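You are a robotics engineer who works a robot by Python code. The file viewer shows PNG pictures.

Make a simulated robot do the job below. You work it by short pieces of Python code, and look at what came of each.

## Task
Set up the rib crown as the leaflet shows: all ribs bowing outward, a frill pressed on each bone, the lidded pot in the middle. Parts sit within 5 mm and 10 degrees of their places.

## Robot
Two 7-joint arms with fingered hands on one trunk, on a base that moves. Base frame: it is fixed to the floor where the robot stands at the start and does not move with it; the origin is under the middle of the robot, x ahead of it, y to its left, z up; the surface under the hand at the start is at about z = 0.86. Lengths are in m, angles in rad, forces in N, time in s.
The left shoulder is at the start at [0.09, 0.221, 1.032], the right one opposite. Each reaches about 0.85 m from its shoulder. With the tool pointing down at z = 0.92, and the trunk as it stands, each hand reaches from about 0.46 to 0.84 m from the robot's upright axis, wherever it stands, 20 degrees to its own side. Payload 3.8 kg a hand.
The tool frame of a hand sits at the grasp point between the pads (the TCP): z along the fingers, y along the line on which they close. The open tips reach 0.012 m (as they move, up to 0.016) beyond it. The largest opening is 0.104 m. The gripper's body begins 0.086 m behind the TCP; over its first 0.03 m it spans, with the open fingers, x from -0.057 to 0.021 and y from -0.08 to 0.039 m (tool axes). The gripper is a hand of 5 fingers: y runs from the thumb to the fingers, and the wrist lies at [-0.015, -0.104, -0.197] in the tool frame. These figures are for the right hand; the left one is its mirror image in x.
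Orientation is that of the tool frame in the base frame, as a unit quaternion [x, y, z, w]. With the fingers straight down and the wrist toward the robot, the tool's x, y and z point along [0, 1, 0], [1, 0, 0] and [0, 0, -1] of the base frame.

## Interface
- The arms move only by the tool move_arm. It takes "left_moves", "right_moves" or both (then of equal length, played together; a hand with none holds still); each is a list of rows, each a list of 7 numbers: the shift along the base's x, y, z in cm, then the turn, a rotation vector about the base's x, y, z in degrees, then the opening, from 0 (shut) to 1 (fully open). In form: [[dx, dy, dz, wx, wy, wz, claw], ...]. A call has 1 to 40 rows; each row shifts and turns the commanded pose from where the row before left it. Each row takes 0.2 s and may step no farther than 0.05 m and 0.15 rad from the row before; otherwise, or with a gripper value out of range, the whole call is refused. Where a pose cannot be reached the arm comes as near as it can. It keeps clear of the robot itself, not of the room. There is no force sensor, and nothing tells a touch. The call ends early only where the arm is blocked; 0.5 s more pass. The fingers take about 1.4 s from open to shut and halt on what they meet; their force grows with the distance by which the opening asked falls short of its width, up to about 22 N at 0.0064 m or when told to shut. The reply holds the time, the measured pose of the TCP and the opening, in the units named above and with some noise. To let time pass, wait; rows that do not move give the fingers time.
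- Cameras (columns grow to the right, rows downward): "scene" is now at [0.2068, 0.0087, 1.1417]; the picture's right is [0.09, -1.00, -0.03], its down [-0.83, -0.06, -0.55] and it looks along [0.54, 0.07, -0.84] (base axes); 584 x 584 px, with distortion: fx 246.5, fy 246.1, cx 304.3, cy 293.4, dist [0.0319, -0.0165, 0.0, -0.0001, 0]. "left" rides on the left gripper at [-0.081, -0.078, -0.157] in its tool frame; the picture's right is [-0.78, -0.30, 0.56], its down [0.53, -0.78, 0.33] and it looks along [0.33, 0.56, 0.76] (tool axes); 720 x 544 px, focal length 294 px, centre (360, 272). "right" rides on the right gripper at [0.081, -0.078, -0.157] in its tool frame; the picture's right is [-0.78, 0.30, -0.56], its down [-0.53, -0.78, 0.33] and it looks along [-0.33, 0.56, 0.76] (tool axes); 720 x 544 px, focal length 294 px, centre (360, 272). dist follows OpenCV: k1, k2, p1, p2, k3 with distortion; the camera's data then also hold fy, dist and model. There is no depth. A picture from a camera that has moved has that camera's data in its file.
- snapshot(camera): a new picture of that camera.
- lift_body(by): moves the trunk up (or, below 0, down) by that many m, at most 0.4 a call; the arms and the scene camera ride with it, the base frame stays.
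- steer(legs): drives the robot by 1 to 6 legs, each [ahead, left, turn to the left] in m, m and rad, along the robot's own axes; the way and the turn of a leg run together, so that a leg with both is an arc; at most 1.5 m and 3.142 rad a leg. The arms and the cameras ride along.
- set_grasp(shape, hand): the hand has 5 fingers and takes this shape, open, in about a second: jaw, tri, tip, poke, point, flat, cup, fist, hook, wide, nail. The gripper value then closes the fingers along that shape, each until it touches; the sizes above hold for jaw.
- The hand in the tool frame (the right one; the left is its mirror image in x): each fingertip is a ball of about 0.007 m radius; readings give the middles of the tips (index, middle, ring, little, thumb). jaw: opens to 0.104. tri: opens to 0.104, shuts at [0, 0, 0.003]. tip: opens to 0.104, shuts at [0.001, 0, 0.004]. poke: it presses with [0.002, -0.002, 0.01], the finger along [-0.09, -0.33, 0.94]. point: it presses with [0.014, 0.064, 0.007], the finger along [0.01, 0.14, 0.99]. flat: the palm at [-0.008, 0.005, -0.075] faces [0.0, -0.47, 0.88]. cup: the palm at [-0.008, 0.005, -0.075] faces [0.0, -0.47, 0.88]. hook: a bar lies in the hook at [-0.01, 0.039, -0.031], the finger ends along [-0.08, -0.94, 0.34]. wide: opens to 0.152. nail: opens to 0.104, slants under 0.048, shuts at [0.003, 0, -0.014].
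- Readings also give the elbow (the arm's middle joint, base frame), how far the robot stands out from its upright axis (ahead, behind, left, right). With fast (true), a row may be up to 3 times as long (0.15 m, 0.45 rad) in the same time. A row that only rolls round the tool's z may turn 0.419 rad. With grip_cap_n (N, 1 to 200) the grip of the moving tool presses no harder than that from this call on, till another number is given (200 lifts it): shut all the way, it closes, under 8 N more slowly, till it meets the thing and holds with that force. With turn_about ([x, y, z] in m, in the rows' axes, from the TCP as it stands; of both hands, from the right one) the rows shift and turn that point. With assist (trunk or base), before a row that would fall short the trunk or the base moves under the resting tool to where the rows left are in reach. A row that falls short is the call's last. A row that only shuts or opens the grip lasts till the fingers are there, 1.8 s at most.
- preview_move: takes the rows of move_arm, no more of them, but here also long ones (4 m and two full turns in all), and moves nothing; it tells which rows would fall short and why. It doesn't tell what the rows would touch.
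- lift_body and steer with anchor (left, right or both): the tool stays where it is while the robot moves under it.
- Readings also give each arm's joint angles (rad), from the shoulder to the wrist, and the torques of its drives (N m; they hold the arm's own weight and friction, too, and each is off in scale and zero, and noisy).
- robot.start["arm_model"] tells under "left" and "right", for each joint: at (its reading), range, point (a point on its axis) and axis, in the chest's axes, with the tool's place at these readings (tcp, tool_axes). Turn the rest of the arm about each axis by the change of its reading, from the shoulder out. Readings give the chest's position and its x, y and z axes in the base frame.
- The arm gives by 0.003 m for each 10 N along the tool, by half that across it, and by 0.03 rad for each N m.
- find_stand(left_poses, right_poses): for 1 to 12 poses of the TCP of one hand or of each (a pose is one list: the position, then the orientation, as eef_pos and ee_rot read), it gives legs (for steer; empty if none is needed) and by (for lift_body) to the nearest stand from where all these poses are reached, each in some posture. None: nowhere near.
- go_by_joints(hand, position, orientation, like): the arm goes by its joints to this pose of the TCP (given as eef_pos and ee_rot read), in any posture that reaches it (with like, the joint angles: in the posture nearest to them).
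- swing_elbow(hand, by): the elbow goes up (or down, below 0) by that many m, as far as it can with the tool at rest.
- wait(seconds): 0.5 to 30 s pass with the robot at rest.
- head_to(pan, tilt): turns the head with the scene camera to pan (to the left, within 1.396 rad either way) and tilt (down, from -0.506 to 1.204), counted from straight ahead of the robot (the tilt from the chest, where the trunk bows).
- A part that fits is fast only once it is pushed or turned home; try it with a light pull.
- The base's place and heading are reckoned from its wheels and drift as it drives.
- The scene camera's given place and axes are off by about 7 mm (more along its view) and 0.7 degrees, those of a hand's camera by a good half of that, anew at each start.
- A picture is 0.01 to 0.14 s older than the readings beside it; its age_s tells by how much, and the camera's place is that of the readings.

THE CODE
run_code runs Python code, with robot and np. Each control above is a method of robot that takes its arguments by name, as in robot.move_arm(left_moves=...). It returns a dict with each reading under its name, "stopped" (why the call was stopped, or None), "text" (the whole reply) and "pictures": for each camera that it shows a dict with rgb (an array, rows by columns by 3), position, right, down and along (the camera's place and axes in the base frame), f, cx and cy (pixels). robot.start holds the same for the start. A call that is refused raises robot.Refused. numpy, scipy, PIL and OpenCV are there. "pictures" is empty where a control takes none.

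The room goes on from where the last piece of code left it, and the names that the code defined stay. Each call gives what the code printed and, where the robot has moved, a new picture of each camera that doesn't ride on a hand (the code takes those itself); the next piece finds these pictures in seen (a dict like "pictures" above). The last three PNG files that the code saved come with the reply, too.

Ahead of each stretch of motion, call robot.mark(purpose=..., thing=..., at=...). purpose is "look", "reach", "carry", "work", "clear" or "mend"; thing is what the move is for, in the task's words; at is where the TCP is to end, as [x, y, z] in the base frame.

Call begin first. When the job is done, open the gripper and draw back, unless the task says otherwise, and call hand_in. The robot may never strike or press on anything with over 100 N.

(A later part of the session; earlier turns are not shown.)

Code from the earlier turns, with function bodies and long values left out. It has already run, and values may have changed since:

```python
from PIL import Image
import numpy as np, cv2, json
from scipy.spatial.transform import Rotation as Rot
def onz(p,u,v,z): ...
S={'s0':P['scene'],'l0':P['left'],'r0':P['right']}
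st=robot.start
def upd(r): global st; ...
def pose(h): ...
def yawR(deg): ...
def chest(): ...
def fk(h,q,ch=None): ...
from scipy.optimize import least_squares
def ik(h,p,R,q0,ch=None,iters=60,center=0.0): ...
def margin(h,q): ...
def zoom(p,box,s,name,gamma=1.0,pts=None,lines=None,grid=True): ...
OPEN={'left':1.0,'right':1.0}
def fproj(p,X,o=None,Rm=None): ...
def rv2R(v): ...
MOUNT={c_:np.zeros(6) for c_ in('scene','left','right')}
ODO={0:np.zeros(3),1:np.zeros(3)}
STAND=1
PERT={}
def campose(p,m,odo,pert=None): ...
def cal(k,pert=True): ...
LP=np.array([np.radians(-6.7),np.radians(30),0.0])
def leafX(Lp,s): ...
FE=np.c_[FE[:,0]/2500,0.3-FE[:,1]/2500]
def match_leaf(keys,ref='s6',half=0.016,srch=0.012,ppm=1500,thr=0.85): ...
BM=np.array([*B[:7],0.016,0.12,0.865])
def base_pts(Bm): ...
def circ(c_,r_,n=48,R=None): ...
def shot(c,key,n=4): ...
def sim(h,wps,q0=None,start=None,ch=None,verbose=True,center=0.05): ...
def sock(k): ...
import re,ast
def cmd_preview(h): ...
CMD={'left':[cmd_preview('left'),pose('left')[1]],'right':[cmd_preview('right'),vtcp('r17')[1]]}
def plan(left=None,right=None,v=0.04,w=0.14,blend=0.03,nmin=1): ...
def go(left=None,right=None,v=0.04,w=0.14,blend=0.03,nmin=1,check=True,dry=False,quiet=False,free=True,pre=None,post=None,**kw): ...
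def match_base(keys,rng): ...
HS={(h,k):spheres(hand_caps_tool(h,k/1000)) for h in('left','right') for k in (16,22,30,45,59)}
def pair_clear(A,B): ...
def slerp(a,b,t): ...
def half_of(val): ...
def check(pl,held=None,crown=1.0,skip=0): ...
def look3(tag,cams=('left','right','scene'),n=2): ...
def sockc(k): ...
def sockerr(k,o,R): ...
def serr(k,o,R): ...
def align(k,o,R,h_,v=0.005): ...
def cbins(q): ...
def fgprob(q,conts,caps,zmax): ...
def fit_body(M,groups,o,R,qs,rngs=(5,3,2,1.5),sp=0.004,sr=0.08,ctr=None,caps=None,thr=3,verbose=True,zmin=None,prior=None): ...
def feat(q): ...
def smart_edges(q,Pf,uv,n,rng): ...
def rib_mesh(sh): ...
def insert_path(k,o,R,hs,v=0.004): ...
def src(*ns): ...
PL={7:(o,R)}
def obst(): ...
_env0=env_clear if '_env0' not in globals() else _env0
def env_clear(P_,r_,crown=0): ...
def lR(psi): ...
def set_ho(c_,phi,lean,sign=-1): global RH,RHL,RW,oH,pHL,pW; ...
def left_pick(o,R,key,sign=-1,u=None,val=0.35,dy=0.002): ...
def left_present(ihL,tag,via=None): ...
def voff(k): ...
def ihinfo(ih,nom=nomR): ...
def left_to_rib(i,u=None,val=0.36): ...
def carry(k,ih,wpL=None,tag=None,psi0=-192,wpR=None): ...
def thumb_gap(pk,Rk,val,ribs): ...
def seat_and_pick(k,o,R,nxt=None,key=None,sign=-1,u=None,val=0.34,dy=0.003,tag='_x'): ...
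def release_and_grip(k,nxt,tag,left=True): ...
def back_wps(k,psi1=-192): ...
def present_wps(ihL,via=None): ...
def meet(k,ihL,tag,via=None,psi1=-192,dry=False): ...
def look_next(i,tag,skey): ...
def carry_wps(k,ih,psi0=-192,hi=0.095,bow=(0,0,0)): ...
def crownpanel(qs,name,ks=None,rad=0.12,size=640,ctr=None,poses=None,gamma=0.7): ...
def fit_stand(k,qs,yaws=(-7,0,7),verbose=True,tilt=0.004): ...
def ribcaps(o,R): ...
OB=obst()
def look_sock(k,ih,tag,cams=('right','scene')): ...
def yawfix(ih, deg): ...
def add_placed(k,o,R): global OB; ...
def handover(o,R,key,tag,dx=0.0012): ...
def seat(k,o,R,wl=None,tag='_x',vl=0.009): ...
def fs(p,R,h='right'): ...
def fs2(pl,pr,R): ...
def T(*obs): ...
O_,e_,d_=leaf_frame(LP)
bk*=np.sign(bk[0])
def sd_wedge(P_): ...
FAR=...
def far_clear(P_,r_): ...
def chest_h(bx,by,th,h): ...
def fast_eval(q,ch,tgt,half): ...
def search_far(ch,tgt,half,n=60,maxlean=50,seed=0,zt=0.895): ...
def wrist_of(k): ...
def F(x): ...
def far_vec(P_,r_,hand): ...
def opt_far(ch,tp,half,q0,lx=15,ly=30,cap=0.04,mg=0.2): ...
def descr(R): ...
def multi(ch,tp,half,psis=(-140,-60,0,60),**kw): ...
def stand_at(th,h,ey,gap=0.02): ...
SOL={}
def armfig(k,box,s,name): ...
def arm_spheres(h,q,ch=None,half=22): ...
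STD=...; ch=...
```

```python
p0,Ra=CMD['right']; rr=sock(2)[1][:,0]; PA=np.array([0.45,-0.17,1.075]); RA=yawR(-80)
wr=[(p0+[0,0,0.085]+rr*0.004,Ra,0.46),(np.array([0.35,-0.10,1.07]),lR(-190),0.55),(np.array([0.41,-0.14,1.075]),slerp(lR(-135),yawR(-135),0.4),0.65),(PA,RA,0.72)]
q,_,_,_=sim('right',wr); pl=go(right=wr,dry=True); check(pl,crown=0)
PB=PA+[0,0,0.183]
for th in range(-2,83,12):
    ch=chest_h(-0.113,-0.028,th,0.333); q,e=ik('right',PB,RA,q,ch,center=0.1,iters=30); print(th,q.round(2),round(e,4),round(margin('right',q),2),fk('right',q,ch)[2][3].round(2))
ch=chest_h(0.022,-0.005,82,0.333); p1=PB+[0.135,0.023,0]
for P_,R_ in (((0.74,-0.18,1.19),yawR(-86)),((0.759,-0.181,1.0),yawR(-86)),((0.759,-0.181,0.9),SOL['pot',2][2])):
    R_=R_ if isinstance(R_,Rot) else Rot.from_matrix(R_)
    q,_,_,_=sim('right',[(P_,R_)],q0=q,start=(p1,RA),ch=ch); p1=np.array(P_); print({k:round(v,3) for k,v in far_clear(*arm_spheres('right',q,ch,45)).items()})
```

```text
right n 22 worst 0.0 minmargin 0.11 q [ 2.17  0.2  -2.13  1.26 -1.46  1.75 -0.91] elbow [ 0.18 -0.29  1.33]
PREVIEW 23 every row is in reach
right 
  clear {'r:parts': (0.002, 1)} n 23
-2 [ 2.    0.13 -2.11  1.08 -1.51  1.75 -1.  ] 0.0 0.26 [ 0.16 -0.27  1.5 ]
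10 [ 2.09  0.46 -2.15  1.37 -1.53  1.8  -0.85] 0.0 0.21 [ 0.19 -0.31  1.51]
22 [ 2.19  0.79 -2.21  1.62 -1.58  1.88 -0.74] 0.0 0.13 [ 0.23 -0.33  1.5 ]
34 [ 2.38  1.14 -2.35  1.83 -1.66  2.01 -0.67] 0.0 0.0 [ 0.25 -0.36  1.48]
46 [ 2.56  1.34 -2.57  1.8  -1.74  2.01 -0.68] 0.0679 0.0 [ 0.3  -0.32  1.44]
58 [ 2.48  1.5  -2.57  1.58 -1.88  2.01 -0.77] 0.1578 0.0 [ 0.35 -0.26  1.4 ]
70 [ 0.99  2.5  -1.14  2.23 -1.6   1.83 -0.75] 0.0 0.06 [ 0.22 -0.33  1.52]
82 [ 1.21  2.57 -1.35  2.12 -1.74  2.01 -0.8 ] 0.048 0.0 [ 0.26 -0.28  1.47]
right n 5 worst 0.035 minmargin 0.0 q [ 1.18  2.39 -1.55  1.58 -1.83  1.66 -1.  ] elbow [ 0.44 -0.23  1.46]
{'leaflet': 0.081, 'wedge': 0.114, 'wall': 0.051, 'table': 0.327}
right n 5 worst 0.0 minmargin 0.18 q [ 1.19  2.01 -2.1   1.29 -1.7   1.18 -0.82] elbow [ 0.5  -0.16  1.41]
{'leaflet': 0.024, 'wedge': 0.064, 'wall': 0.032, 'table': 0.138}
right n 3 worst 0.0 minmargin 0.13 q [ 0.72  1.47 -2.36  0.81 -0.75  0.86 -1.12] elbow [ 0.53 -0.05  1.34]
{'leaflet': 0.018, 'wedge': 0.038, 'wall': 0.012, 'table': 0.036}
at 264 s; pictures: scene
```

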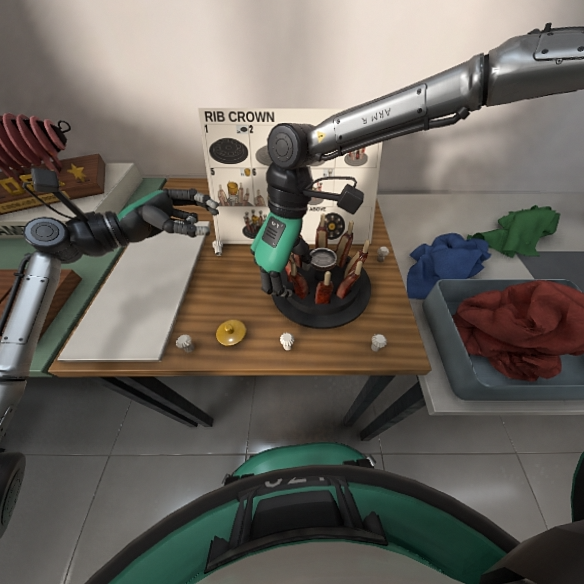

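```python
for PA,RA in ((np.array([0.43,-0.12,1.075]),yawR(-85)),(np.array([0.43,-0.10,1.075]),slerp(yawR(-85),lR(-85),0.6)),(np.array([0.44,-0.06,1.08]),slerp(yawR(-110),lR(-110),0.7))):
    print('---',PA)
    wr=[(p0+[0,0,0.085]+rr*0.004,Ra,0.46),(np.array([0.35,-0.09,1.07]),lR(-190),0.55),(PA,RA,0.72)]
    q,_,_,_=sim('right',wr)
    for h_,th in [(0.2,-2),(0.27,-2)]+[(0.333,t) for t in range(-2,83,12)]:
        ch=chest_h(-0.113,-0.028,th,h_); q,e=ik('right',PA,RA,q,ch,center=0.1,iters=30)
        if th in (-2,34,58,82): print(th,q.round(2),round(e,4),round(margin('right',q),2),fk('right',q,ch)[2][3].round(2))
    ch=chest_h(0.022,-0.005,82,0.333); p1=PA+[0.135,0.023,0]; R1=RA; print({k:round(v,3) for k,v in far_clear(*arm_spheres('right',q,ch,45)).items()})
    for P_,R_ in (((0.61,-0.13,1.17),slerp(RA,yawR(-86),0.5)),((0.75,-0.18,1.17),yawR(-86)),((0.759,-0.181,1.0),yawR(-86)),((0.759,-0.181,0.9),SOL['pot',2][2])):
        R_=R_ if isinstance(R_,Rot) else Rot.from_matrix(R_)
        q,_,_,_=sim('right',[(P_,R_)],q0=q,start=(p1,R1),ch=ch); p1=np.array(P_); R1=R_; print('      ',{k:round(v,3) for k,v in far_clear(*arm_spheres('right',q,ch,45)).items()})
```

```text
--- [ 0.43  -0.12   1.075]
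right n 21 worst 0.0 minmargin 0.1 q [ 2.17  0.06 -2.13  1.2  -1.34  1.8  -0.79] elbow [ 0.18 -0.25  1.33]
-2 [ 1.97  0.02 -2.13  1.09 -1.43  1.76 -0.79] 0.0 0.25 [ 0.18 -0.24  1.34]
-2 [ 1.77  0.01 -2.11  1.03 -1.56  1.7  -0.76] 0.0 0.3 [ 0.18 -0.24  1.37]
-2 [ 1.61 -0.01 -2.07  0.95 -1.68  1.66 -0.74] 0.0 0.35 [ 0.18 -0.23  1.38]
34 [ 1.73  1.01 -2.1   1.74 -1.77  1.78 -0.34] 0.0 0.23 [ 0.3 -0.3  1.4]
58 [ 1.52  1.76 -1.88  2.08 -1.93  1.87 -0.29] 0.0 0.13 [ 0.31 -0.31  1.38]
82 [ 1.01  2.39 -1.76  2.25 -1.84  1.48 -0.3 ] 0.0 0.17 [ 0.3  -0.25  1.49]
{'leaflet': 0.04, 'wedge': 0.041, 'wall': 0.237, 'table': 0.212}
right n 3 worst 0.0122 minmargin 0.0 q [ 1.29  2.57 -1.6   2.16 -1.84  1.83 -0.61] elbow [ 0.39 -0.27  1.45]
       {'leaflet': 0.047, 'wedge': 0.074, 'wall': 0.187, 'table': 0.303}
right n 4 worst 0.0 minmargin 0.01 q [ 1.03  2.34 -1.59  1.53 -1.73  1.52 -0.97] elbow [ 0.45 -0.21  1.48]
       {'leaflet': 0.076, 'wedge': 0.115, 'wall': 0.041, 'table': 0.307}
right n 5 worst 0.0 minmargin 0.27 q [ 1.03  1.97 -2.05  1.29 -1.6   1.11 -0.82] elbow [ 0.51 -0.15  1.42]
       {'leaflet': 0.024, 'wedge': 0.064, 'wall': 0.032, 'table': 0.137}
right n 3 worst 0.0 minmargin 0.26 q [ 0.67  1.48 -2.31  0.81 -0.77  0.86 -1.11] elbow [ 0.53 -0.05  1.34]
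       {'leaflet': 0.018, 'wedge': 0.038, 'wall': 0.012, 'table': 0.036}
--- [ 0.43  -0.1    1.075]
right n 21 worst 0.0 minmargin 0.18 q [ 2.14  0.15 -2.03  1.22 -1.29  1.73 -0.78] elbow [ 0.18 -0.28  1.32]
-2 [ 1.95  0.11 -2.04  1.13 -1.37  1.67 -0.8 ] 0.0 0.34 [ 0.18 -0.27  1.34]
-2 [ 1.77  0.1  -2.03  1.08 -1.49  1.6  -0.77] 0.0 0.41 [ 0.18 -0.26  1.37]
-2 [ 1.62  0.08 -2.01  1.02 -1.6   1.55 -0.75] 0.0 0.46 [ 0.18 -0.26  1.39]
34 [ 1.69  1.11 -1.99  1.79 -1.75  1.66 -0.38] 0.0 0.35 [ 0.29 -0.33  1.39]
58 [ 1.49  1.85 -1.81  2.11 -1.87  1.7  -0.35] 0.0 0.31 [ 0.3  -0.33  1.38]
82 [ 1.06  2.5  -1.77  2.27 -1.78  1.31 -0.41] 0.0 0.07 [ 0.28 -0.27  1.49]
{'leaflet': 0.039, 'wedge': 0.04, 'wall': 0.232, 'table': 0.204}
right n 3 worst 0.0292 minmargin 0.0 q [ 1.36  2.57 -1.6   2.12 -1.8   1.82 -0.6 ] elbow [ 0.39 -0.27  1.43]
       {'leaflet': 0.043, 'wedge': 0.066, 'wall': 0.178, 'table': 0.295}
right n 4 worst 0.0157 minmargin 0.0 q [ 1.12  2.34 -1.6   1.53 -1.79  1.58 -0.98] elbow [ 0.45 -0.22  1.47]
       {'leaflet': 0.076, 'wedge': 0.115, 'wall': 0.041, 'table': 0.307}
right n 5 worst 0.0 minmargin 0.26 q [ 1.11  1.99 -2.07  1.29 -1.65  1.14 -0.82] elbow [ 0.5  -0.16  1.42]
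       {'leaflet': 0.024, 'wedge': 0.064, 'wall': 0.032, 'table': 0.137}
right n 3 worst 0.0 minmargin 0.19 q [ 0.7   1.47 -2.35  0.81 -0.75  0.86 -1.12] elbow [ 0.53 -0.05  1.34]
       {'leaflet': 0.018, 'wedge': 0.038, 'wall': 0.012, 'table': 0.036}
--- [ 0.44 -0.06  1.08]
right n 18 worst 0.0 minmargin 0.13 q [ 2.06 -0.06 -2.02  0.85 -1.14  1.87 -0.48] elbow [ 0.19 -0.21  1.3 ]
-2 [ 1.86 -0.12 -2.03  0.71 -1.23  1.82 -0.53] 0.0 0.19 [ 0.18 -0.2   1.31]
-2 [ 1.67 -0.15 -2.    0.63 -1.35  1.74 -0.53] 0.0 0.25 [ 0.18 -0.19  1.34]
-2 [ 1.52 -0.19 -1.96  0.53 -1.47  1.68 -0.55] 0.0 0.22 [ 0.17 -0.18  1.36]
34 [ 1.67  0.96 -1.97  1.58 -1.52  1.66 -0.03] 0.0 0.35 [ 0.3  -0.28  1.4 ]
58 [ 1.58  1.7  -1.84  1.95 -1.65  1.73  0.05] 0.0 0.28 [ 0.32 -0.3   1.38]
82 [ 1.2   2.38 -1.73  2.14 -1.58  1.48 -0.05] 0.0 0.19 [ 0.3  -0.26  1.45]
{'leaflet': 0.052, 'wedge': 0.053, 'wall': 0.207, 'table': 0.208}
right n 4 worst 0.0199 minmargin 0.0 q [ 1.34  2.57 -1.59  2.07 -1.72  1.83 -0.45] elbow [ 0.39 -0.27  1.44]
       {'leaflet': 0.048, 'wedge': 0.069, 'wall': 0.165, 'table': 0.298}
right n 4 worst 0.0012 minmargin 0.0 q [ 1.    2.34 -1.59  1.53 -1.7   1.5  -0.97] elbow [ 0.45 -0.21  1.48]
       {'leaflet': 0.076, 'wedge': 0.115, 'wall': 0.041, 'table': 0.307}
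right n 5 worst 0.0 minmargin 0.27 q [ 1.    1.97 -2.03  1.29 -1.58  1.1  -0.82] elbow [ 0.51 -0.15  1.42]
       {'leaflet': 0.024, 'wedge': 0.064, 'wall': 0.032, 'table': 0.137}
right n 3 worst 0.0 minmargin 0.28 q [ 0.66  1.48 -2.29  0.81 -0.77  0.86 -1.11] elbow [ 0.53 -0.05  1.34]
       {'leaflet': 0.018, 'wedge': 0.038, 'wall': 0.012, 'table': 0.036}
at 264 s; pictures: none, as the robot has not moved
```

```python
PA=np.array([0.43,-0.115,1.085]); RA=slerp(yawR(-85),lR(-85),0.35)
wr=[(p0+[0,0,0.085]+rr*0.004,Ra,0.46),(np.array([0.35,-0.09,1.075]),lR(-190),0.55),(PA,RA,0.72)]
pl=go(right=wr,dry=True); check(pl,crown=0,skip=2)
robot.mark(purpose='clear',thing='rib 8',at=PA.tolist())
go(right=wr)
qs=look3('_all8',n=3)
for k in range(8): PL[k]=fit_stand(k,qs)
add_placed(0,*PL[0]); crownpanel(qs,'a.png',size=500)
robot.mark(purpose='reach',thing='pot behind the leaflet (trunk up to reach over it)',at=PA.tolist())
r=upd(robot.lift_body(by=0.18,anchor='right')); print(r['text'])
```

```text
PREVIEW 22 every row is in reach
right 
  clear {'r:parts': (0.027, 3)} n 22
right n 22 err mm [-1.4 -0.5 -0.7] deg [ 0.2  0.2 -0.2] w 0.0758 q [ 2.12  0.17 -1.98  1.23 -1.39  1.83 -0.78]
0  in socket frame mm (r,t,u) [  0.6  -1.6 -23.8] rot deg [ 0.  -0.4  5.4]
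1  in socket frame mm (r,t,u) [  0.2   0.4 -23.1] rot deg [-0.  -0.4  3.7]
2  in socket frame mm (r,t,u) [  0.2   0.6 -23.8] rot deg [-0.4 -1.  -1.5]
3  in socket frame mm (r,t,u) [ -0.4  -0.3 -23.7] rot deg [ 0.2 -0.7  8. ]
4  in socket frame mm (r,t,u) [  0.2   0.7 -23.8] rot deg [ 0.5 -0.8  7.8]
5  in socket frame mm (r,t,u) [  0.1  -0.3 -23.9] rot deg [ 0.  -0.6  1.1]
6  in socket frame mm (r,t,u) [ -0.5   0.6 -23.9] rot deg [-0.  -0.5 -4.4]
7  in socket frame mm (r,t,u) [ -1.6   1.4 -23.9] rot deg [ 1.4 -0.4 -1.3]
t: 272.0
left_eef_pos: [0.4234, 0.0868, 1.2141]
left_ee_rot: [0.619, 0.491, -0.452, 0.414]
left_grip_width: 0.047
left_shape: tri
left_fingertips: [[-0.0084, 0.03, 0.0041], [0.0087, 0.0302, 0.004], [0.0256, -0.0075, -0.0558], [0.0358, -0.0072, -0.0617], [0.0006, -0.0322, 0.0031]]
left_joint angles: [0.389, 0.45, -0.07, 1.578, 1.649, -1.094, 0.302]
left_joint torques: [9.72, 4.71, 3.4, 4.67, 1.3, 0.81, 0.07]
left_elbow: [0.0377, 0.3126, 1.1511]
right_eef_pos: [0.4296, -0.1159, 1.0838]
right_ee_rot: [0.997, 0.041, -0.003, -0.063]
right_grip_width: 0.0758
right_shape: tri
right_fingertips: [[0.009, 0.0439, 0.0036], [-0.0084, 0.0439, 0.0037], [-0.0249, -0.0075, -0.0545], [-0.036, -0.0082, -0.0614], [-0.0005, -0.0449, 0.003]]
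right_joint angles: [1.723, 0.061, -2.143, 1.075, -1.506, 1.55, -0.723]
right_joint torques: [18.82, 0.31, 5.19, -2.68, -0.25, 0.54, -0.02]
right_elbow: [0.1864, -0.2463, 1.4129]
trunk travel left (down, up): [-0.453, 0.003]
robot x, y, heading: [-0.1133, -0.028, -0.031]
stands out: [0.6, 0.367, 0.41, 0.308]
chest position: [-0.1396, -0.0276, 1.3827]
chest axes: [[0.9996, -0.0293, -0.0004], [0.0293, 0.9996, -0.0001], [0.0004, 0.0001, 1.0]]
head pan, tilt: [-0.099, 0.85]
at 272 s; pictures: scene, a.png
```

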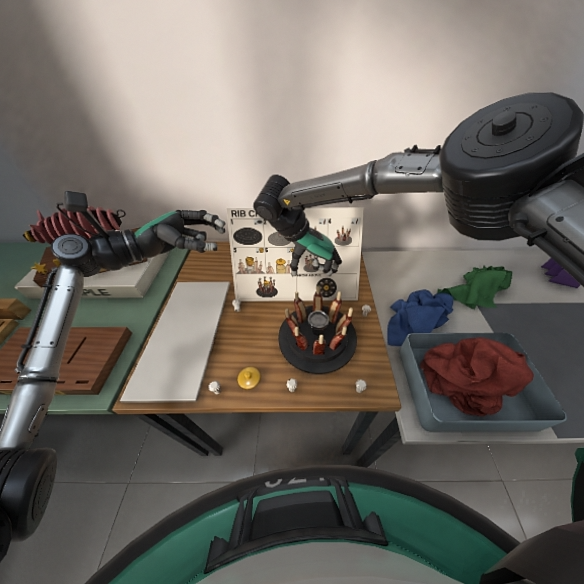

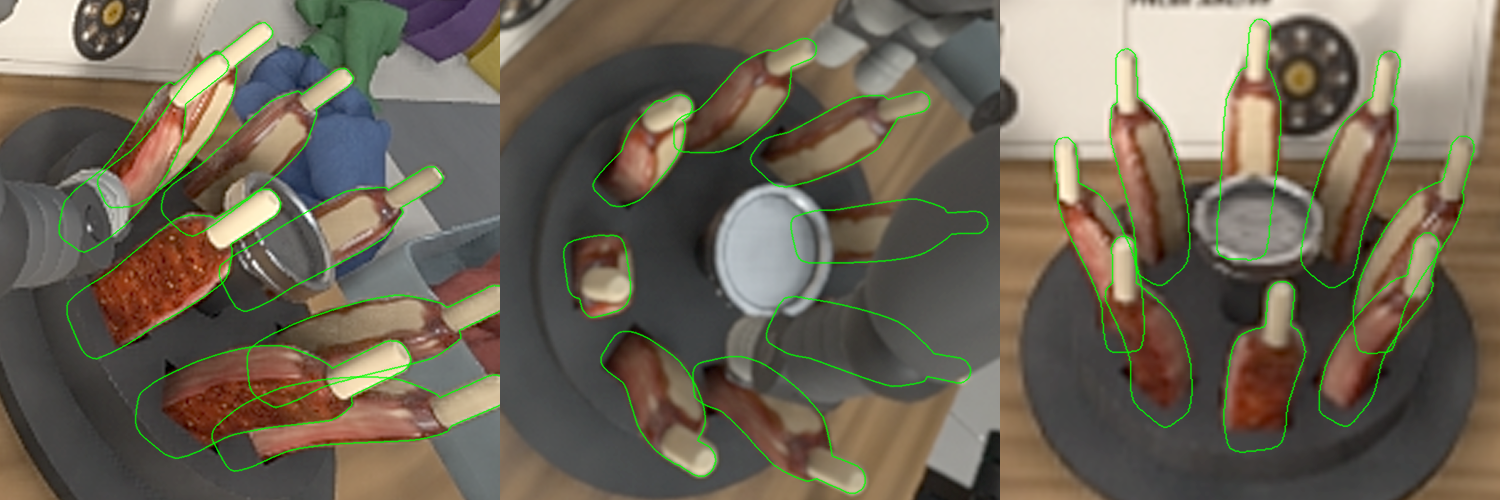

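```python
robot.mark(purpose='reach',thing='pot behind the leaflet (base turns side-on to reach over it)',at=PA.tolist())
r=upd(robot.steer(legs=[[0,0,1.463]],anchor='right')); print(r['text'])
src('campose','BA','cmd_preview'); print(ODO,STAND)
shot('right','r_t1',3); Image.fromarray(S['r_t1']['rgb']).save('a.png')
```

```text
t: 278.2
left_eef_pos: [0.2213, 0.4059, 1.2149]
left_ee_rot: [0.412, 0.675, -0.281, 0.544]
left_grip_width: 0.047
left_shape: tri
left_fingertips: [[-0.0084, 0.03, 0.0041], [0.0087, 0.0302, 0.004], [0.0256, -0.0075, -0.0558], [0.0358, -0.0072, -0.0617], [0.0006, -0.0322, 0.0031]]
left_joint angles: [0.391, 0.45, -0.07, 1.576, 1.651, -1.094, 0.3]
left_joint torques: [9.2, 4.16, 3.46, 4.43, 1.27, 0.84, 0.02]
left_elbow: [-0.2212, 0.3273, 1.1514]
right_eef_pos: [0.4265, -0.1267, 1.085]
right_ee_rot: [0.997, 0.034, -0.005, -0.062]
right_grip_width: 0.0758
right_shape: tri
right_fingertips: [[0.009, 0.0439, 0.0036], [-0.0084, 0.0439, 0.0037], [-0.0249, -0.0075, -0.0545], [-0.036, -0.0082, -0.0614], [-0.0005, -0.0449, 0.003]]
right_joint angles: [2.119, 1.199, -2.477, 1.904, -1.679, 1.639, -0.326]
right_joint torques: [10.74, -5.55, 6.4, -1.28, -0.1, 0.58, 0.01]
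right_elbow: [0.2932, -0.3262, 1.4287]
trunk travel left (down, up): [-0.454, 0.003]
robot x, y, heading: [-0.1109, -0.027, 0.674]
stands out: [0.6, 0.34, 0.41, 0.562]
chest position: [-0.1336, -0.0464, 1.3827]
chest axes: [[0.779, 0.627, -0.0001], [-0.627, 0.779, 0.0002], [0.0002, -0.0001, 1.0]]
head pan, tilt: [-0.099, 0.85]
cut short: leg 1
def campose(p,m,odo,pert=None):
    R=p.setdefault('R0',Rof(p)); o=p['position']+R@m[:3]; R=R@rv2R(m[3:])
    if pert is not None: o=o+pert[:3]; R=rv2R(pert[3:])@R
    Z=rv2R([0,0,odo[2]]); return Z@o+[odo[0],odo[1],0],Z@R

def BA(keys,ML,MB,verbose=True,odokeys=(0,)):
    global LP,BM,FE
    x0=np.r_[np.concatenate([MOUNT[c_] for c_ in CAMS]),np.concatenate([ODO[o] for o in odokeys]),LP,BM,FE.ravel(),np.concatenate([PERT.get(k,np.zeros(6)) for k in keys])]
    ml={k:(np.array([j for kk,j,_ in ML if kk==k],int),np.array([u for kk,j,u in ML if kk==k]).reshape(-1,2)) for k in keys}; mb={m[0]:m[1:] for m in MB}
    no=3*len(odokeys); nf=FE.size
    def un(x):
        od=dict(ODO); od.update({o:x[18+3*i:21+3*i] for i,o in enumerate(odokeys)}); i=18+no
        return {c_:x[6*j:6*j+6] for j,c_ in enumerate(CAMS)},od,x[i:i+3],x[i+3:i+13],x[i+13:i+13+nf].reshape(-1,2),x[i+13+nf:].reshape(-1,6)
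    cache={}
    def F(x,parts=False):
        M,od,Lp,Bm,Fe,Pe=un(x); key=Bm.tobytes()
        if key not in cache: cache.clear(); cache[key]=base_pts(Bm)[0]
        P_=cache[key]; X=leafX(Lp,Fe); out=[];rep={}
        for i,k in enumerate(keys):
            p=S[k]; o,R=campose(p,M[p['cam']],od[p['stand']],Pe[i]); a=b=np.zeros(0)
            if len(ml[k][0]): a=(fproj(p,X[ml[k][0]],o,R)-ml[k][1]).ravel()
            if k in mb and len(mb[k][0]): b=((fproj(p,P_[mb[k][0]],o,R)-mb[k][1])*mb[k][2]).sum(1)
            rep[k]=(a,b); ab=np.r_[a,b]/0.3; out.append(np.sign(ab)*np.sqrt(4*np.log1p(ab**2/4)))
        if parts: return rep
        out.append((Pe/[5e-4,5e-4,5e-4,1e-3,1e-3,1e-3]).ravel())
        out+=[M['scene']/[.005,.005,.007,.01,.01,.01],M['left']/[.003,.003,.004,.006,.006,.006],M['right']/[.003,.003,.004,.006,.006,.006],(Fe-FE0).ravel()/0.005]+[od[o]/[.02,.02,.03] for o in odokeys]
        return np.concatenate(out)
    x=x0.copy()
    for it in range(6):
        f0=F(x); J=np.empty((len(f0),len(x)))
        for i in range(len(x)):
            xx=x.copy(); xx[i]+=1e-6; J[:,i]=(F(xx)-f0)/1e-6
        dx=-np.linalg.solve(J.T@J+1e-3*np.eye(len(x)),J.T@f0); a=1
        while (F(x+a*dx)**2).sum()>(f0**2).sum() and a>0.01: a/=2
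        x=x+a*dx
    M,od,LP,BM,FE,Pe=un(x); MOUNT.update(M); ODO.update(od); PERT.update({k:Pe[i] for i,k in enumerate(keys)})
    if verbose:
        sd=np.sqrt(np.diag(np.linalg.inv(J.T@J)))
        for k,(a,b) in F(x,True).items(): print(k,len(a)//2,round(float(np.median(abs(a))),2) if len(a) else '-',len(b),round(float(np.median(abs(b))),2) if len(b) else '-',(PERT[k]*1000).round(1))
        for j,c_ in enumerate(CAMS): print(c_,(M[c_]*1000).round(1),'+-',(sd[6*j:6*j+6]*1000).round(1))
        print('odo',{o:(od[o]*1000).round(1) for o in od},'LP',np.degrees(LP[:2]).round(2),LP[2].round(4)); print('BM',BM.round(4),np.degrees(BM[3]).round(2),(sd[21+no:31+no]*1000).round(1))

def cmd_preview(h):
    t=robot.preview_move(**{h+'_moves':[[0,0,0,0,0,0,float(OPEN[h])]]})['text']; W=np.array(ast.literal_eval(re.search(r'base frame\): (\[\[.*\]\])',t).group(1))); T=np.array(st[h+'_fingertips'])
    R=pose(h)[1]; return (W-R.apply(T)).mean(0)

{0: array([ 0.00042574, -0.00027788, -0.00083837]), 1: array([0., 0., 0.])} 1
at 278 s; pictures: scene, a.png
```

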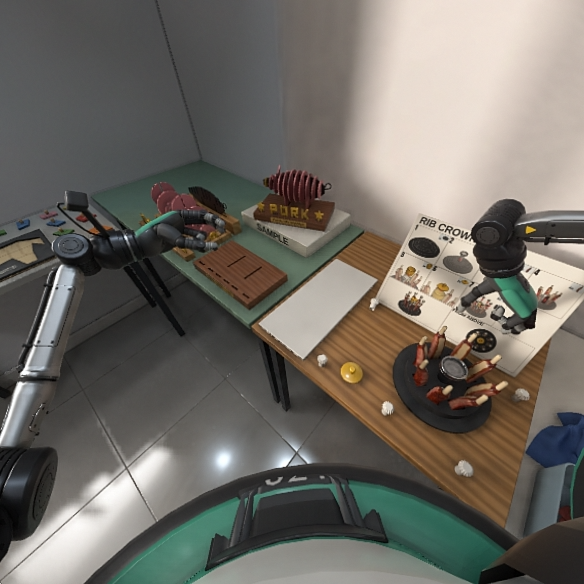

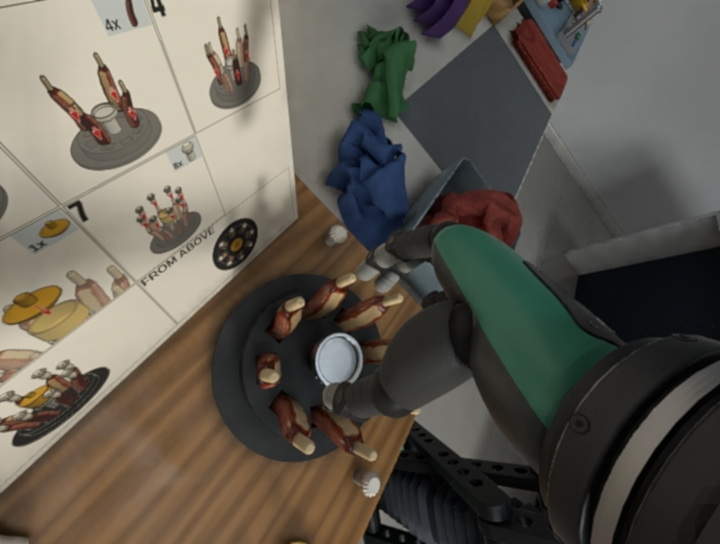

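```python
q=np.array(st['right_joint angles']); w=9
for th in range(39,84,5):
    ch=chest_h(-0.111,-0.027,th,0.33); c=far_clear(*arm_spheres('right',q,ch,45)); w=min(w,c['leaflet'])
print('leaflet clearance in the turn',round(w,3))
assert w>0.03
robot.mark(purpose='reach',thing='pot behind the leaflet (base turns side-on to reach over it)',at=[0.35,0.27,1.085])
r=upd(robot.steer(legs=[[0,0,0.757]])); print(r['stopped'],r['robot x, y, heading'],r['right_eef_pos'],r['left_eef_pos'],r['stands out'])
r=upd(robot.head_to(pan=-1.15,tilt=0.95))
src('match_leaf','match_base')
STAND=2; ODO[2]=np.zeros(3); shot('right','r_t2',3); shot('scene','s_t2',3); Image.fromarray(S['r_t2']['rgb']).save('a.png')
```

```text
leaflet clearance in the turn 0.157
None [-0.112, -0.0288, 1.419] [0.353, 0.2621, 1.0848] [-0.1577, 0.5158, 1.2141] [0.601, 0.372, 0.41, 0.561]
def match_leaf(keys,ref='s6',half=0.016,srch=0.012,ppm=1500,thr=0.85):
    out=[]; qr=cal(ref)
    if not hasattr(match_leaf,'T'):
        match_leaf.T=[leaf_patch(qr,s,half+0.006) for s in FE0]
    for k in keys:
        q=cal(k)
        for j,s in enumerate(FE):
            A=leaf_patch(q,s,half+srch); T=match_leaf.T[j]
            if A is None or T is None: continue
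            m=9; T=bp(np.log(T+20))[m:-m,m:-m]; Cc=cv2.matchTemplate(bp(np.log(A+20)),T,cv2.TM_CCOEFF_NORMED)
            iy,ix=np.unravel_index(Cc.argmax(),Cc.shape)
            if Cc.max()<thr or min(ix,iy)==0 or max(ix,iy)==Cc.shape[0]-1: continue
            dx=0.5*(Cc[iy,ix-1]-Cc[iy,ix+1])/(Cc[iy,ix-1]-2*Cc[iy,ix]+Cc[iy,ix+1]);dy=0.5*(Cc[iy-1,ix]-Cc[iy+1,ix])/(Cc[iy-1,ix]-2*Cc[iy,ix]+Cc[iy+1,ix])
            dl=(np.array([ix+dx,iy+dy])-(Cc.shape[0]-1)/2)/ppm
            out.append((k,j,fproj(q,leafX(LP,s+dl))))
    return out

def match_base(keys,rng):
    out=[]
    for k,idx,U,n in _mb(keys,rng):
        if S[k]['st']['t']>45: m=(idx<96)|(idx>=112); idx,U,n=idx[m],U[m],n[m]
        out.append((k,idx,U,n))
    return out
at 282 s; pictures: scene, a.png
```

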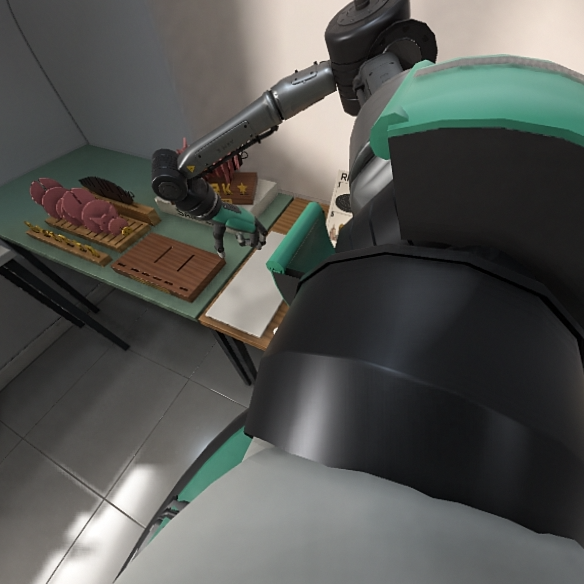

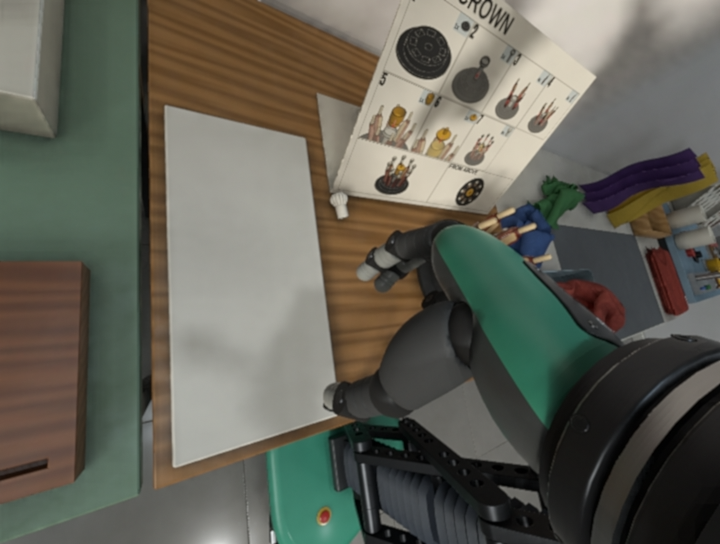

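```python
def fit_odo(keys,o=None,base=True,verbose=True,steps=((0.025,8),(0.012,4),(0.006,2),(0.005,1.5))):
    o=STAND if o is None else o; P_=base_pts(BM)[0]
    for k in keys: PERT[k]=np.zeros(6)
    for it,(srch,rng) in enumerate(steps):
        ML=match_leaf(keys,srch=srch,thr=0.8); MB=match_base(keys,rng) if base and (it>0 or not ML) else []
        X=leafX(LP,FE)
        def F(x,parts=False):
            out=[]
            for i,k in enumerate(keys):
                p=S[k]; c_,R=campose(p,MOUNT[p['cam']],x[:3],x[3+6*i:9+6*i]); m=[(j,u) for kk,j,u in ML if kk==k]
                if m: out.append((fproj(p,X[[j for j,_ in m]],c_,R)-np.array([u for _,u in m])).ravel())
                for kk,idx,U,n in MB:
                    if kk==k and len(idx): out.append(((fproj(p,P_[idx],c_,R)-U)*n).sum(1))
            ab=np.concatenate(out)/0.3
            if parts: return ab*0.3
            return np.r_[np.sign(ab)*np.sqrt(4*np.log1p(ab**2/4)) if it else ab*0.3,x[:3]/[0.03,0.03,0.05],x[3:]/np.tile([.001]*3+[.002]*3,len(keys))]
        f=least_squares(F,np.r_[ODO[o],np.concatenate([PERT[k] for k in keys])],x_scale=1e-3); ODO[o]=f.x[:3]
        for i,k in enumerate(keys): PERT[k]=f.x[3+6*i:9+6*i]
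    if verbose: print('odo',(ODO[o]*1000).round(1),'sd',(np.sqrt(np.diag(np.linalg.inv(f.jac.T@f.jac)))[:3]*1000).round(1),'leaf',len(ML),'base',sum(len(m[1]) for m in MB),'med',np.median(abs(F(f.x,True))).round(2),'pert',(f.x[3:]*1000).round(1))
def o2w(p,o=None): d=ODO[STAND if o is None else o]; return rv2R([0,0,d[2]])@np.array(p)+[d[0],d[1],0]
def w2o(p,o=None): d=ODO[STAND if o is None else o]; return rv2R([0,0,-d[2]])@(np.array(p)-[d[0],d[1],0])
fit_odo(['r_t2'],base=False)
b=st['robot x, y, heading']; B_=o2w([b[0],b[1],0]); thw=b[2]+ODO[2][2]; print('true base',B_.round(4),np.degrees(thw))
q=cal('r_t2'); print('edge',[round(onz(q,u,v,0.861)@bk,3) for u,v in ((160,486),(250,455),(325,429))])
Rb=rv2R([0,0,thw]); L=[]
for x_,z_ in ((0.06,0.92),(0.06,0.505),(-0.1,0.71)):
    L.append(fproj(q,B_+np.array([[x_,-0.135,z_],[x_,0.135,z_]])@Rb.T))
L.append((fproj(q,np.array([bk*0.182+e_*t+[0,0,0.861] for t in (-0.45,0.3)])),(255,0,0)))
zoom(q,(240,380,600,544),3.5,'a.png',0.55,lines=L);
```

```text
odo [-1.7  3.5 22.7] sd [1.4 1.4 2.4] leaf 33 base 0 med 0.07 pert [-0.   0.  -0.1  0.9  0.6  0. ]
true base [-0.113  -0.0278  0.    ] 82.54669353673188
edge [np.float64(0.183), np.float64(0.184), np.float64(0.184)]
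at 282 s; pictures: a.png
```

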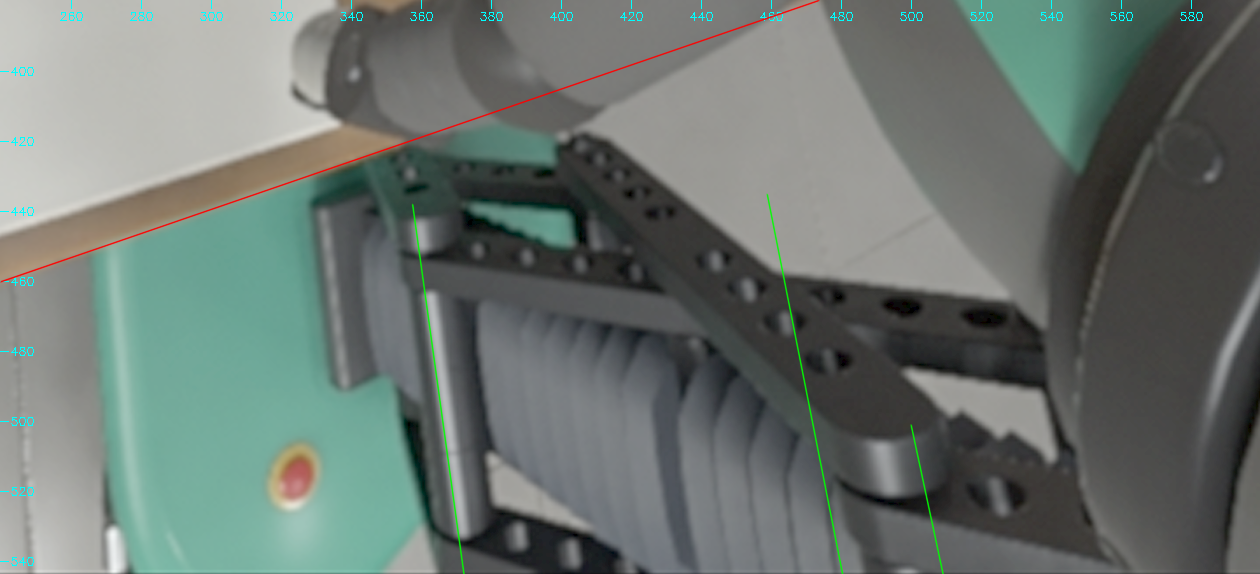

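```python
D=rv2R([0,0,-thw])@(np.array([0.021,-0.005,0])-B_); print(D)
robot.mark(purpose='reach',thing='pot behind the leaflet (base slides up to the table)',at=(pose('right')[0]+[0.134,0.023,0]).tolist())
r=upd(robot.steer(legs=[[float(D[0]),float(D[1]),0.0]])); print(r['stopped'],r['robot x, y, heading'],r['right_eef_pos'],r['chest position'],r['text'][-120:])
STAND=3; ODO[3]=ODO[2].copy(); shot('right','r_t3',3); Image.fromarray(S['r_t3']['rgb']).save('a.png')
fit_odo(['r_t3'],base=False)
b=st['robot x, y, heading']; B_=o2w([b[0],b[1],0]); thw=b[2]+ODO[3][2]; print('true base',B_.round(4),np.degrees(thw),B_@bk)
for h in ('left','right'): CMD[h]=[cmd_preview(h),pose(h)[1]]; print(h,(CMD[h][0]-pose(h)[0])*1000)
```

```text
[ 0.04002257 -0.1299462   0.        ]
stopped in leg 1: the robot was blocked (the scanner: something stands in the base's way); the commanded pose is now the measured one [0.0059, -0.0119, 1.416] [0.4705, 0.2779, 1.0846] [0.0027, -0.0404, 1.3836] g 1: the robot was blocked (the scanner: something stands in the base's way); the commanded pose is now the measured one
odo [-1.7  4.  23.6] sd [1.3 1.5 2.3] leaf 29 base 0 med 0.06 pert [-0.   0.  -0.1 -1.2  0.7  0. ]
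true base [ 0.0045 -0.0078  0.    ] 82.48072275372438 0.005527218646842782
left [ 0.0863991  -0.67383124  0.82171896]
right [ 0.47353969  0.76032362 -0.13552713]
at 288 s; pictures: scene, a.png
```

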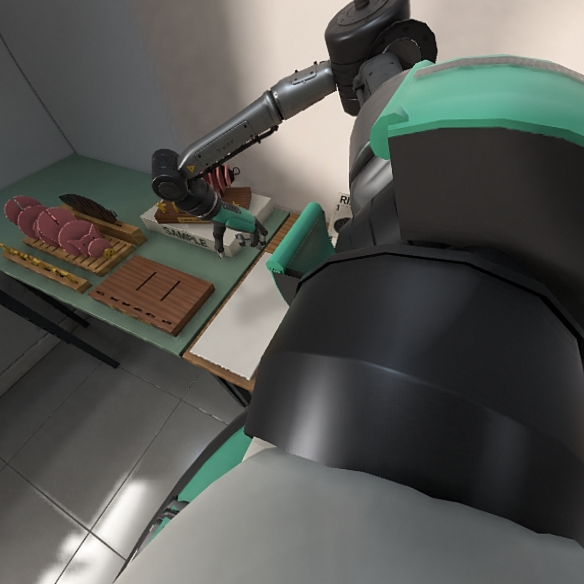

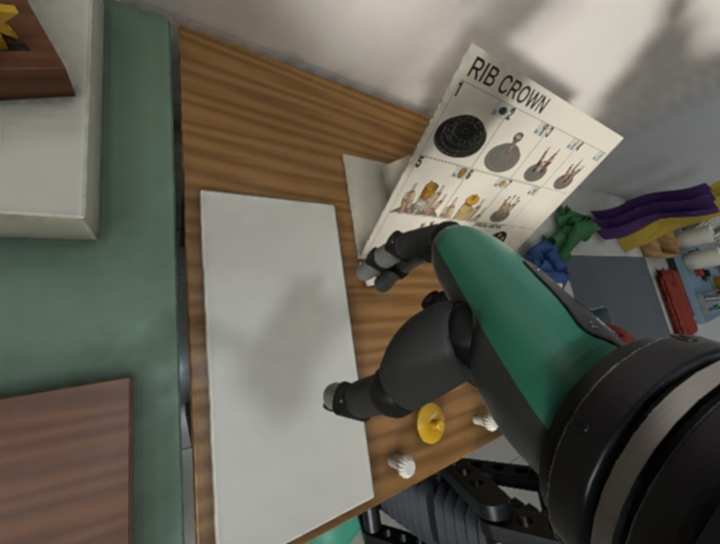

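```python
RAW=st
def conv(r):
    Z=Rot.from_rotvec([0,0,ODO[STAND][2]]); out=dict(r)
    for k in ('left_eef_pos','right_eef_pos','left_elbow','right_elbow','chest position'): out[k]=o2w(r[k]).tolist()
    for k in ('left_ee_rot','right_ee_rot'): out[k]=(Z*Rot.from_quat(r[k])).as_quat().tolist()
    out['chest axes']=Z.apply(np.array(r['chest axes'])).tolist(); return out
def upd(r):
    global st,RAW
    if 'left_eef_pos' in r: RAW=r; st=conv(r); return st
    return r
def toraw(args):
    Z=Rot.from_rotvec([0,0,-ODO[STAND][2]]); return {k:[[*Z.apply(w[:3]).tolist(),*Z.apply(w[3:6]).tolist(),float(w[6])] for w in rows] for k,rows in args.items()}
def cmd_preview(h):
    t=robot.preview_move(**{h+'_moves':[[0,0,0,0,0,0,float(OPEN[h])]]})['text']; W=np.array(ast.literal_eval(re.search(r'base frame\): (\[\[.*\]\])',t).group(1))); T=np.array(st[h+'_fingertips'])
    R=pose(h)[1]; return (np.array([o2w(w) for w in W])-R.apply(T)).mean(0)
def send(args,free=True,**kw):
    r=upd(robot.move_arm(**toraw(args),**kw))
    for k,rows in args.items():
        h=k[:-6]
        for w_ in rows: CMD[h][0]=CMD[h][0]+np.array(w_[:3])/100; CMD[h][1]=Rot.from_rotvec(w_[3:6],degrees=True)*CMD[h][1]
        OPEN[h]=rows[-1][6]
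        p,R=pose(h)
        if r['stopped']: CMD[h]=[cmd_preview(h),R]
        elif free is True or (free and h in free):
            CMD[h][0]=CMD[h][0]+0.25*(p-CMD[h][0]); CMD[h][1]=Rot.from_rotvec(0.25*(R*CMD[h][1].inv()).as_rotvec())*CMD[h][1]
    return r
def go(left=None,right=None,v=0.04,w=0.14,blend=0.03,nmin=1,check=True,dry=False,quiet=False,free=True,pre=None,post=None,**kw):
    pl=plan(left,right,v,w,blend,nmin); args={h+'_moves':(pre or {}).get(h,[])+pl[h][0]+(post or {}).get(h,[]) for h in pl}
    n=max(len(a) for a in args.values())
    for k,a in args.items():
        while len(a)<n: a.append([0,0,0,0,0,0,a[-1][6]])
    if check or dry:
        t=robot.preview_move(**toraw({k:a[:40] for k,a in args.items()}))['text']
        if dry or 'fall short' in t:
            print('PREVIEW',n,t.split('fingertips')[0].rsplit('\n',1)[0])
            if not dry: raise RuntimeError('would fall short')
        if dry: return pl
    for i in range(0,n,40):
        r=send({k:a[i:i+40] for k,a in args.items()},free=free,**kw)
        if r['stopped']: break
    for h in pl:
        Y=pl[h][1][-1]; p,R=pose(h)
        if not quiet: print(h,'n',n,'err mm',((p-Y[:3])*1000).round(1),'deg',np.degrees((R*Rot.from_quat(Y[3:7]).inv()).as_rotvec()).round(1),'w',st[h+'_grip_width'],'q',np.round(st[h+'_joint angles'],2))
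    if r['stopped']: print('STOPPED',r['stopped'],r['text'][:300]); raise RuntimeError('stopped')
    return r
def resync():
    upd(RAW)
    for h in ('left','right'): CMD[h]=[cmd_preview(h),pose(h)[1]]
def mark(purpose,thing,at): robot.mark(purpose=purpose,thing=thing,at=[float(v) for v in w2o(at)])
resync(); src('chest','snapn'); print(pose('right')[0],CMD['right'][0],fk('right',st['right_joint angles'])[0],fk('right',st['right_joint angles'])[2][1])
ch=chest()
for nm in FAR:
    for lx,ly in ((2,5),(5,18),(10,18)):
        rs=multi(ch,np.r_[FAR[nm],0.9],half_of(0.72 if nm=='pot' else 0.42),psis=(-100,-50,10),lx=lx,ly=ly)
        r=rs[0]; SOL[nm,lx]=r
        print('  ',nm,lx,round(r[0],3),descr(r[2]),r[1].round(1),'| 2nd',round(rs[1][0],3),descr(rs[1][2]))
```

```text
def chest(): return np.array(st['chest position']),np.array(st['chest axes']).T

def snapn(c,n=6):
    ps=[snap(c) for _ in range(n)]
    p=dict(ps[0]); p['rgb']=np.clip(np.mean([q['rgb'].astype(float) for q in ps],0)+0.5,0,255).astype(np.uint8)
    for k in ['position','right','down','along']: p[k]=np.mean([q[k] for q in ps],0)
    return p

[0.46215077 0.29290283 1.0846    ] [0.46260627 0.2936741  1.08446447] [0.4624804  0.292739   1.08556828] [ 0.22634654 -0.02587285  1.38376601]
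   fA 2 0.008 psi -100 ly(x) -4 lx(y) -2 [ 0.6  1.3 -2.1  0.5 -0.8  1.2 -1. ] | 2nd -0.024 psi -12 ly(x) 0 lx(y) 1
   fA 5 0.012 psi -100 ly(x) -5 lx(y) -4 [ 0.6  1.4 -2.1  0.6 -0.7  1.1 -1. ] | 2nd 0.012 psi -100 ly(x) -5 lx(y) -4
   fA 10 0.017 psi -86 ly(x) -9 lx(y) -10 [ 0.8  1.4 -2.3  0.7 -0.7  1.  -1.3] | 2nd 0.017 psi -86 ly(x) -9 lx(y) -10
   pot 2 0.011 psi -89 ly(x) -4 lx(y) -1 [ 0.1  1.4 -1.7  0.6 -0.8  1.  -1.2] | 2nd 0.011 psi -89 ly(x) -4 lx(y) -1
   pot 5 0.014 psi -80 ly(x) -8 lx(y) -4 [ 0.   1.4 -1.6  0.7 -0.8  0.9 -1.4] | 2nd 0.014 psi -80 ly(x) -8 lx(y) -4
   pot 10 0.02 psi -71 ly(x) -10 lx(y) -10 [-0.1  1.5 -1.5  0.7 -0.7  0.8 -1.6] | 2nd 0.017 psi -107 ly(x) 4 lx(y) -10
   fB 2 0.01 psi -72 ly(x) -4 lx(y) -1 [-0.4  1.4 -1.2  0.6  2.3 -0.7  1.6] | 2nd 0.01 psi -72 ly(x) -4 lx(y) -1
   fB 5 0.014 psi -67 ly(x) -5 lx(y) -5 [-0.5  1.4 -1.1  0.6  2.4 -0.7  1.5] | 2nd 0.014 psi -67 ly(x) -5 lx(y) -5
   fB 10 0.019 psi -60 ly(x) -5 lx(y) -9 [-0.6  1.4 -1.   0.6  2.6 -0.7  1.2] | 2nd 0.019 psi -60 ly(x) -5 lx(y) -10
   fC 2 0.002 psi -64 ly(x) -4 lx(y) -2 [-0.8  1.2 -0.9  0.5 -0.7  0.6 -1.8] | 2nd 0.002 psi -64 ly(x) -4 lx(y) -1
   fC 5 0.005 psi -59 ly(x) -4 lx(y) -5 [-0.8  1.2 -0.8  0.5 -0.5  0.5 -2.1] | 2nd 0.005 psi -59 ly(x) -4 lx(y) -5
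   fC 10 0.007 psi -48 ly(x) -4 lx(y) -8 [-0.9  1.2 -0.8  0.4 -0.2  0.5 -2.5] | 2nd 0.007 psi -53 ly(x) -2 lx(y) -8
at 288 s; pictures: scene
```

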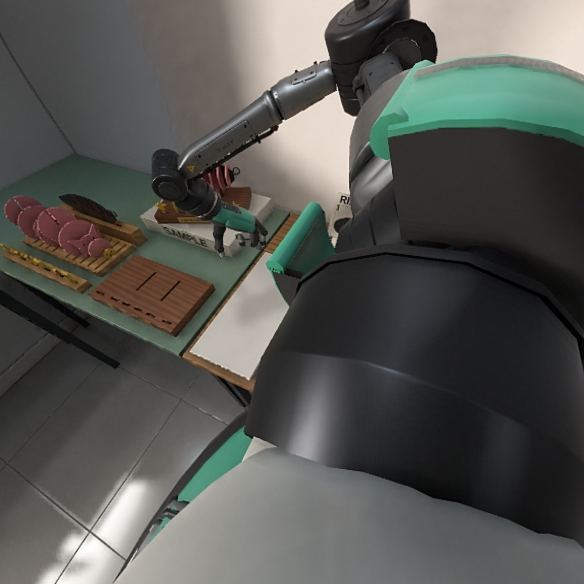

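```python
def env_clear(P_,r_,crown=0):
    d=_env0(P_,r_,crown=crown); d['parts']=pair_clear((P_,r_),OB); f=far_clear(P_,r_); d['wedge']=f['wedge']; d['wall']=f['wall']; return d
p0,Ra=CMD['right']; RP_=Rot.from_matrix(SOL['pot',5][2])
wr=[(np.array([0.55,0.2,1.17]),slerp(Ra,RP_,0.25),0.72),(np.array([0.67,0.02,1.185]),slerp(Ra,RP_,0.65),0.72),(np.array([0.728,-0.16,1.17]),RP_,0.72)]
sim('right',wr); pl=go(right=wr,dry=True); check(pl,crown=0)
```

```text
right n 14 worst 0.0 minmargin 0.01 q [ 0.86  2.3  -1.55  1.45 -1.5   1.47 -1.19] elbow [ 0.44 -0.19  1.5 ]
PREVIEW 16 every row is in reach
  clear {'r:leaflet': (0.041, 10), 'r:wall': (0.048, 16)} n 16
at 288 s; pictures: scene
```

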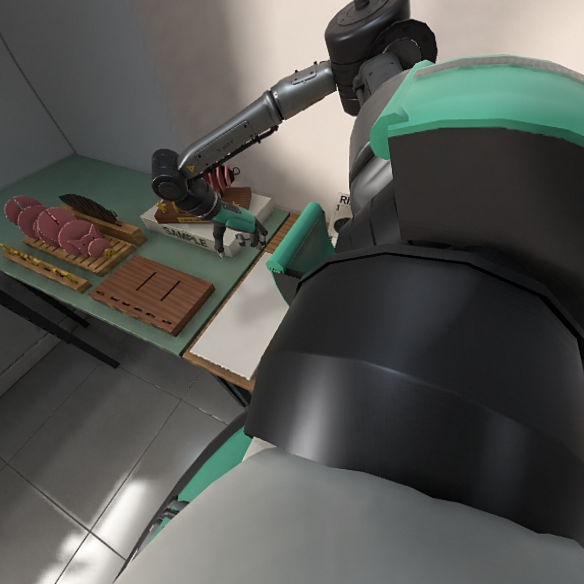

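```python
mark('reach','pot',wr[-1][0])
go(right=wr,v=0.035)
print(st['right_elbow'],st['chest position'])
shot('right','r_f1',4); Image.fromarray(S['r_f1']['rgb']).save('a.png')
zoom(S['r_f1'],(120,230,400,500),3.6,'b.png',0.7);
```

```text
right n 18 err mm [-1.3  0.2  1.4] deg [-0.1 -0.1  0.1] w 0.0758 q [ 1.02  2.3  -1.56  1.45 -1.62  1.57 -1.19]
[0.4425523214102139, -0.19979560399120674, 1.4735] [0.002074370155671055, -0.03612696173313522, 1.385]
at 293 s; pictures: scene, a.png, b.png
```

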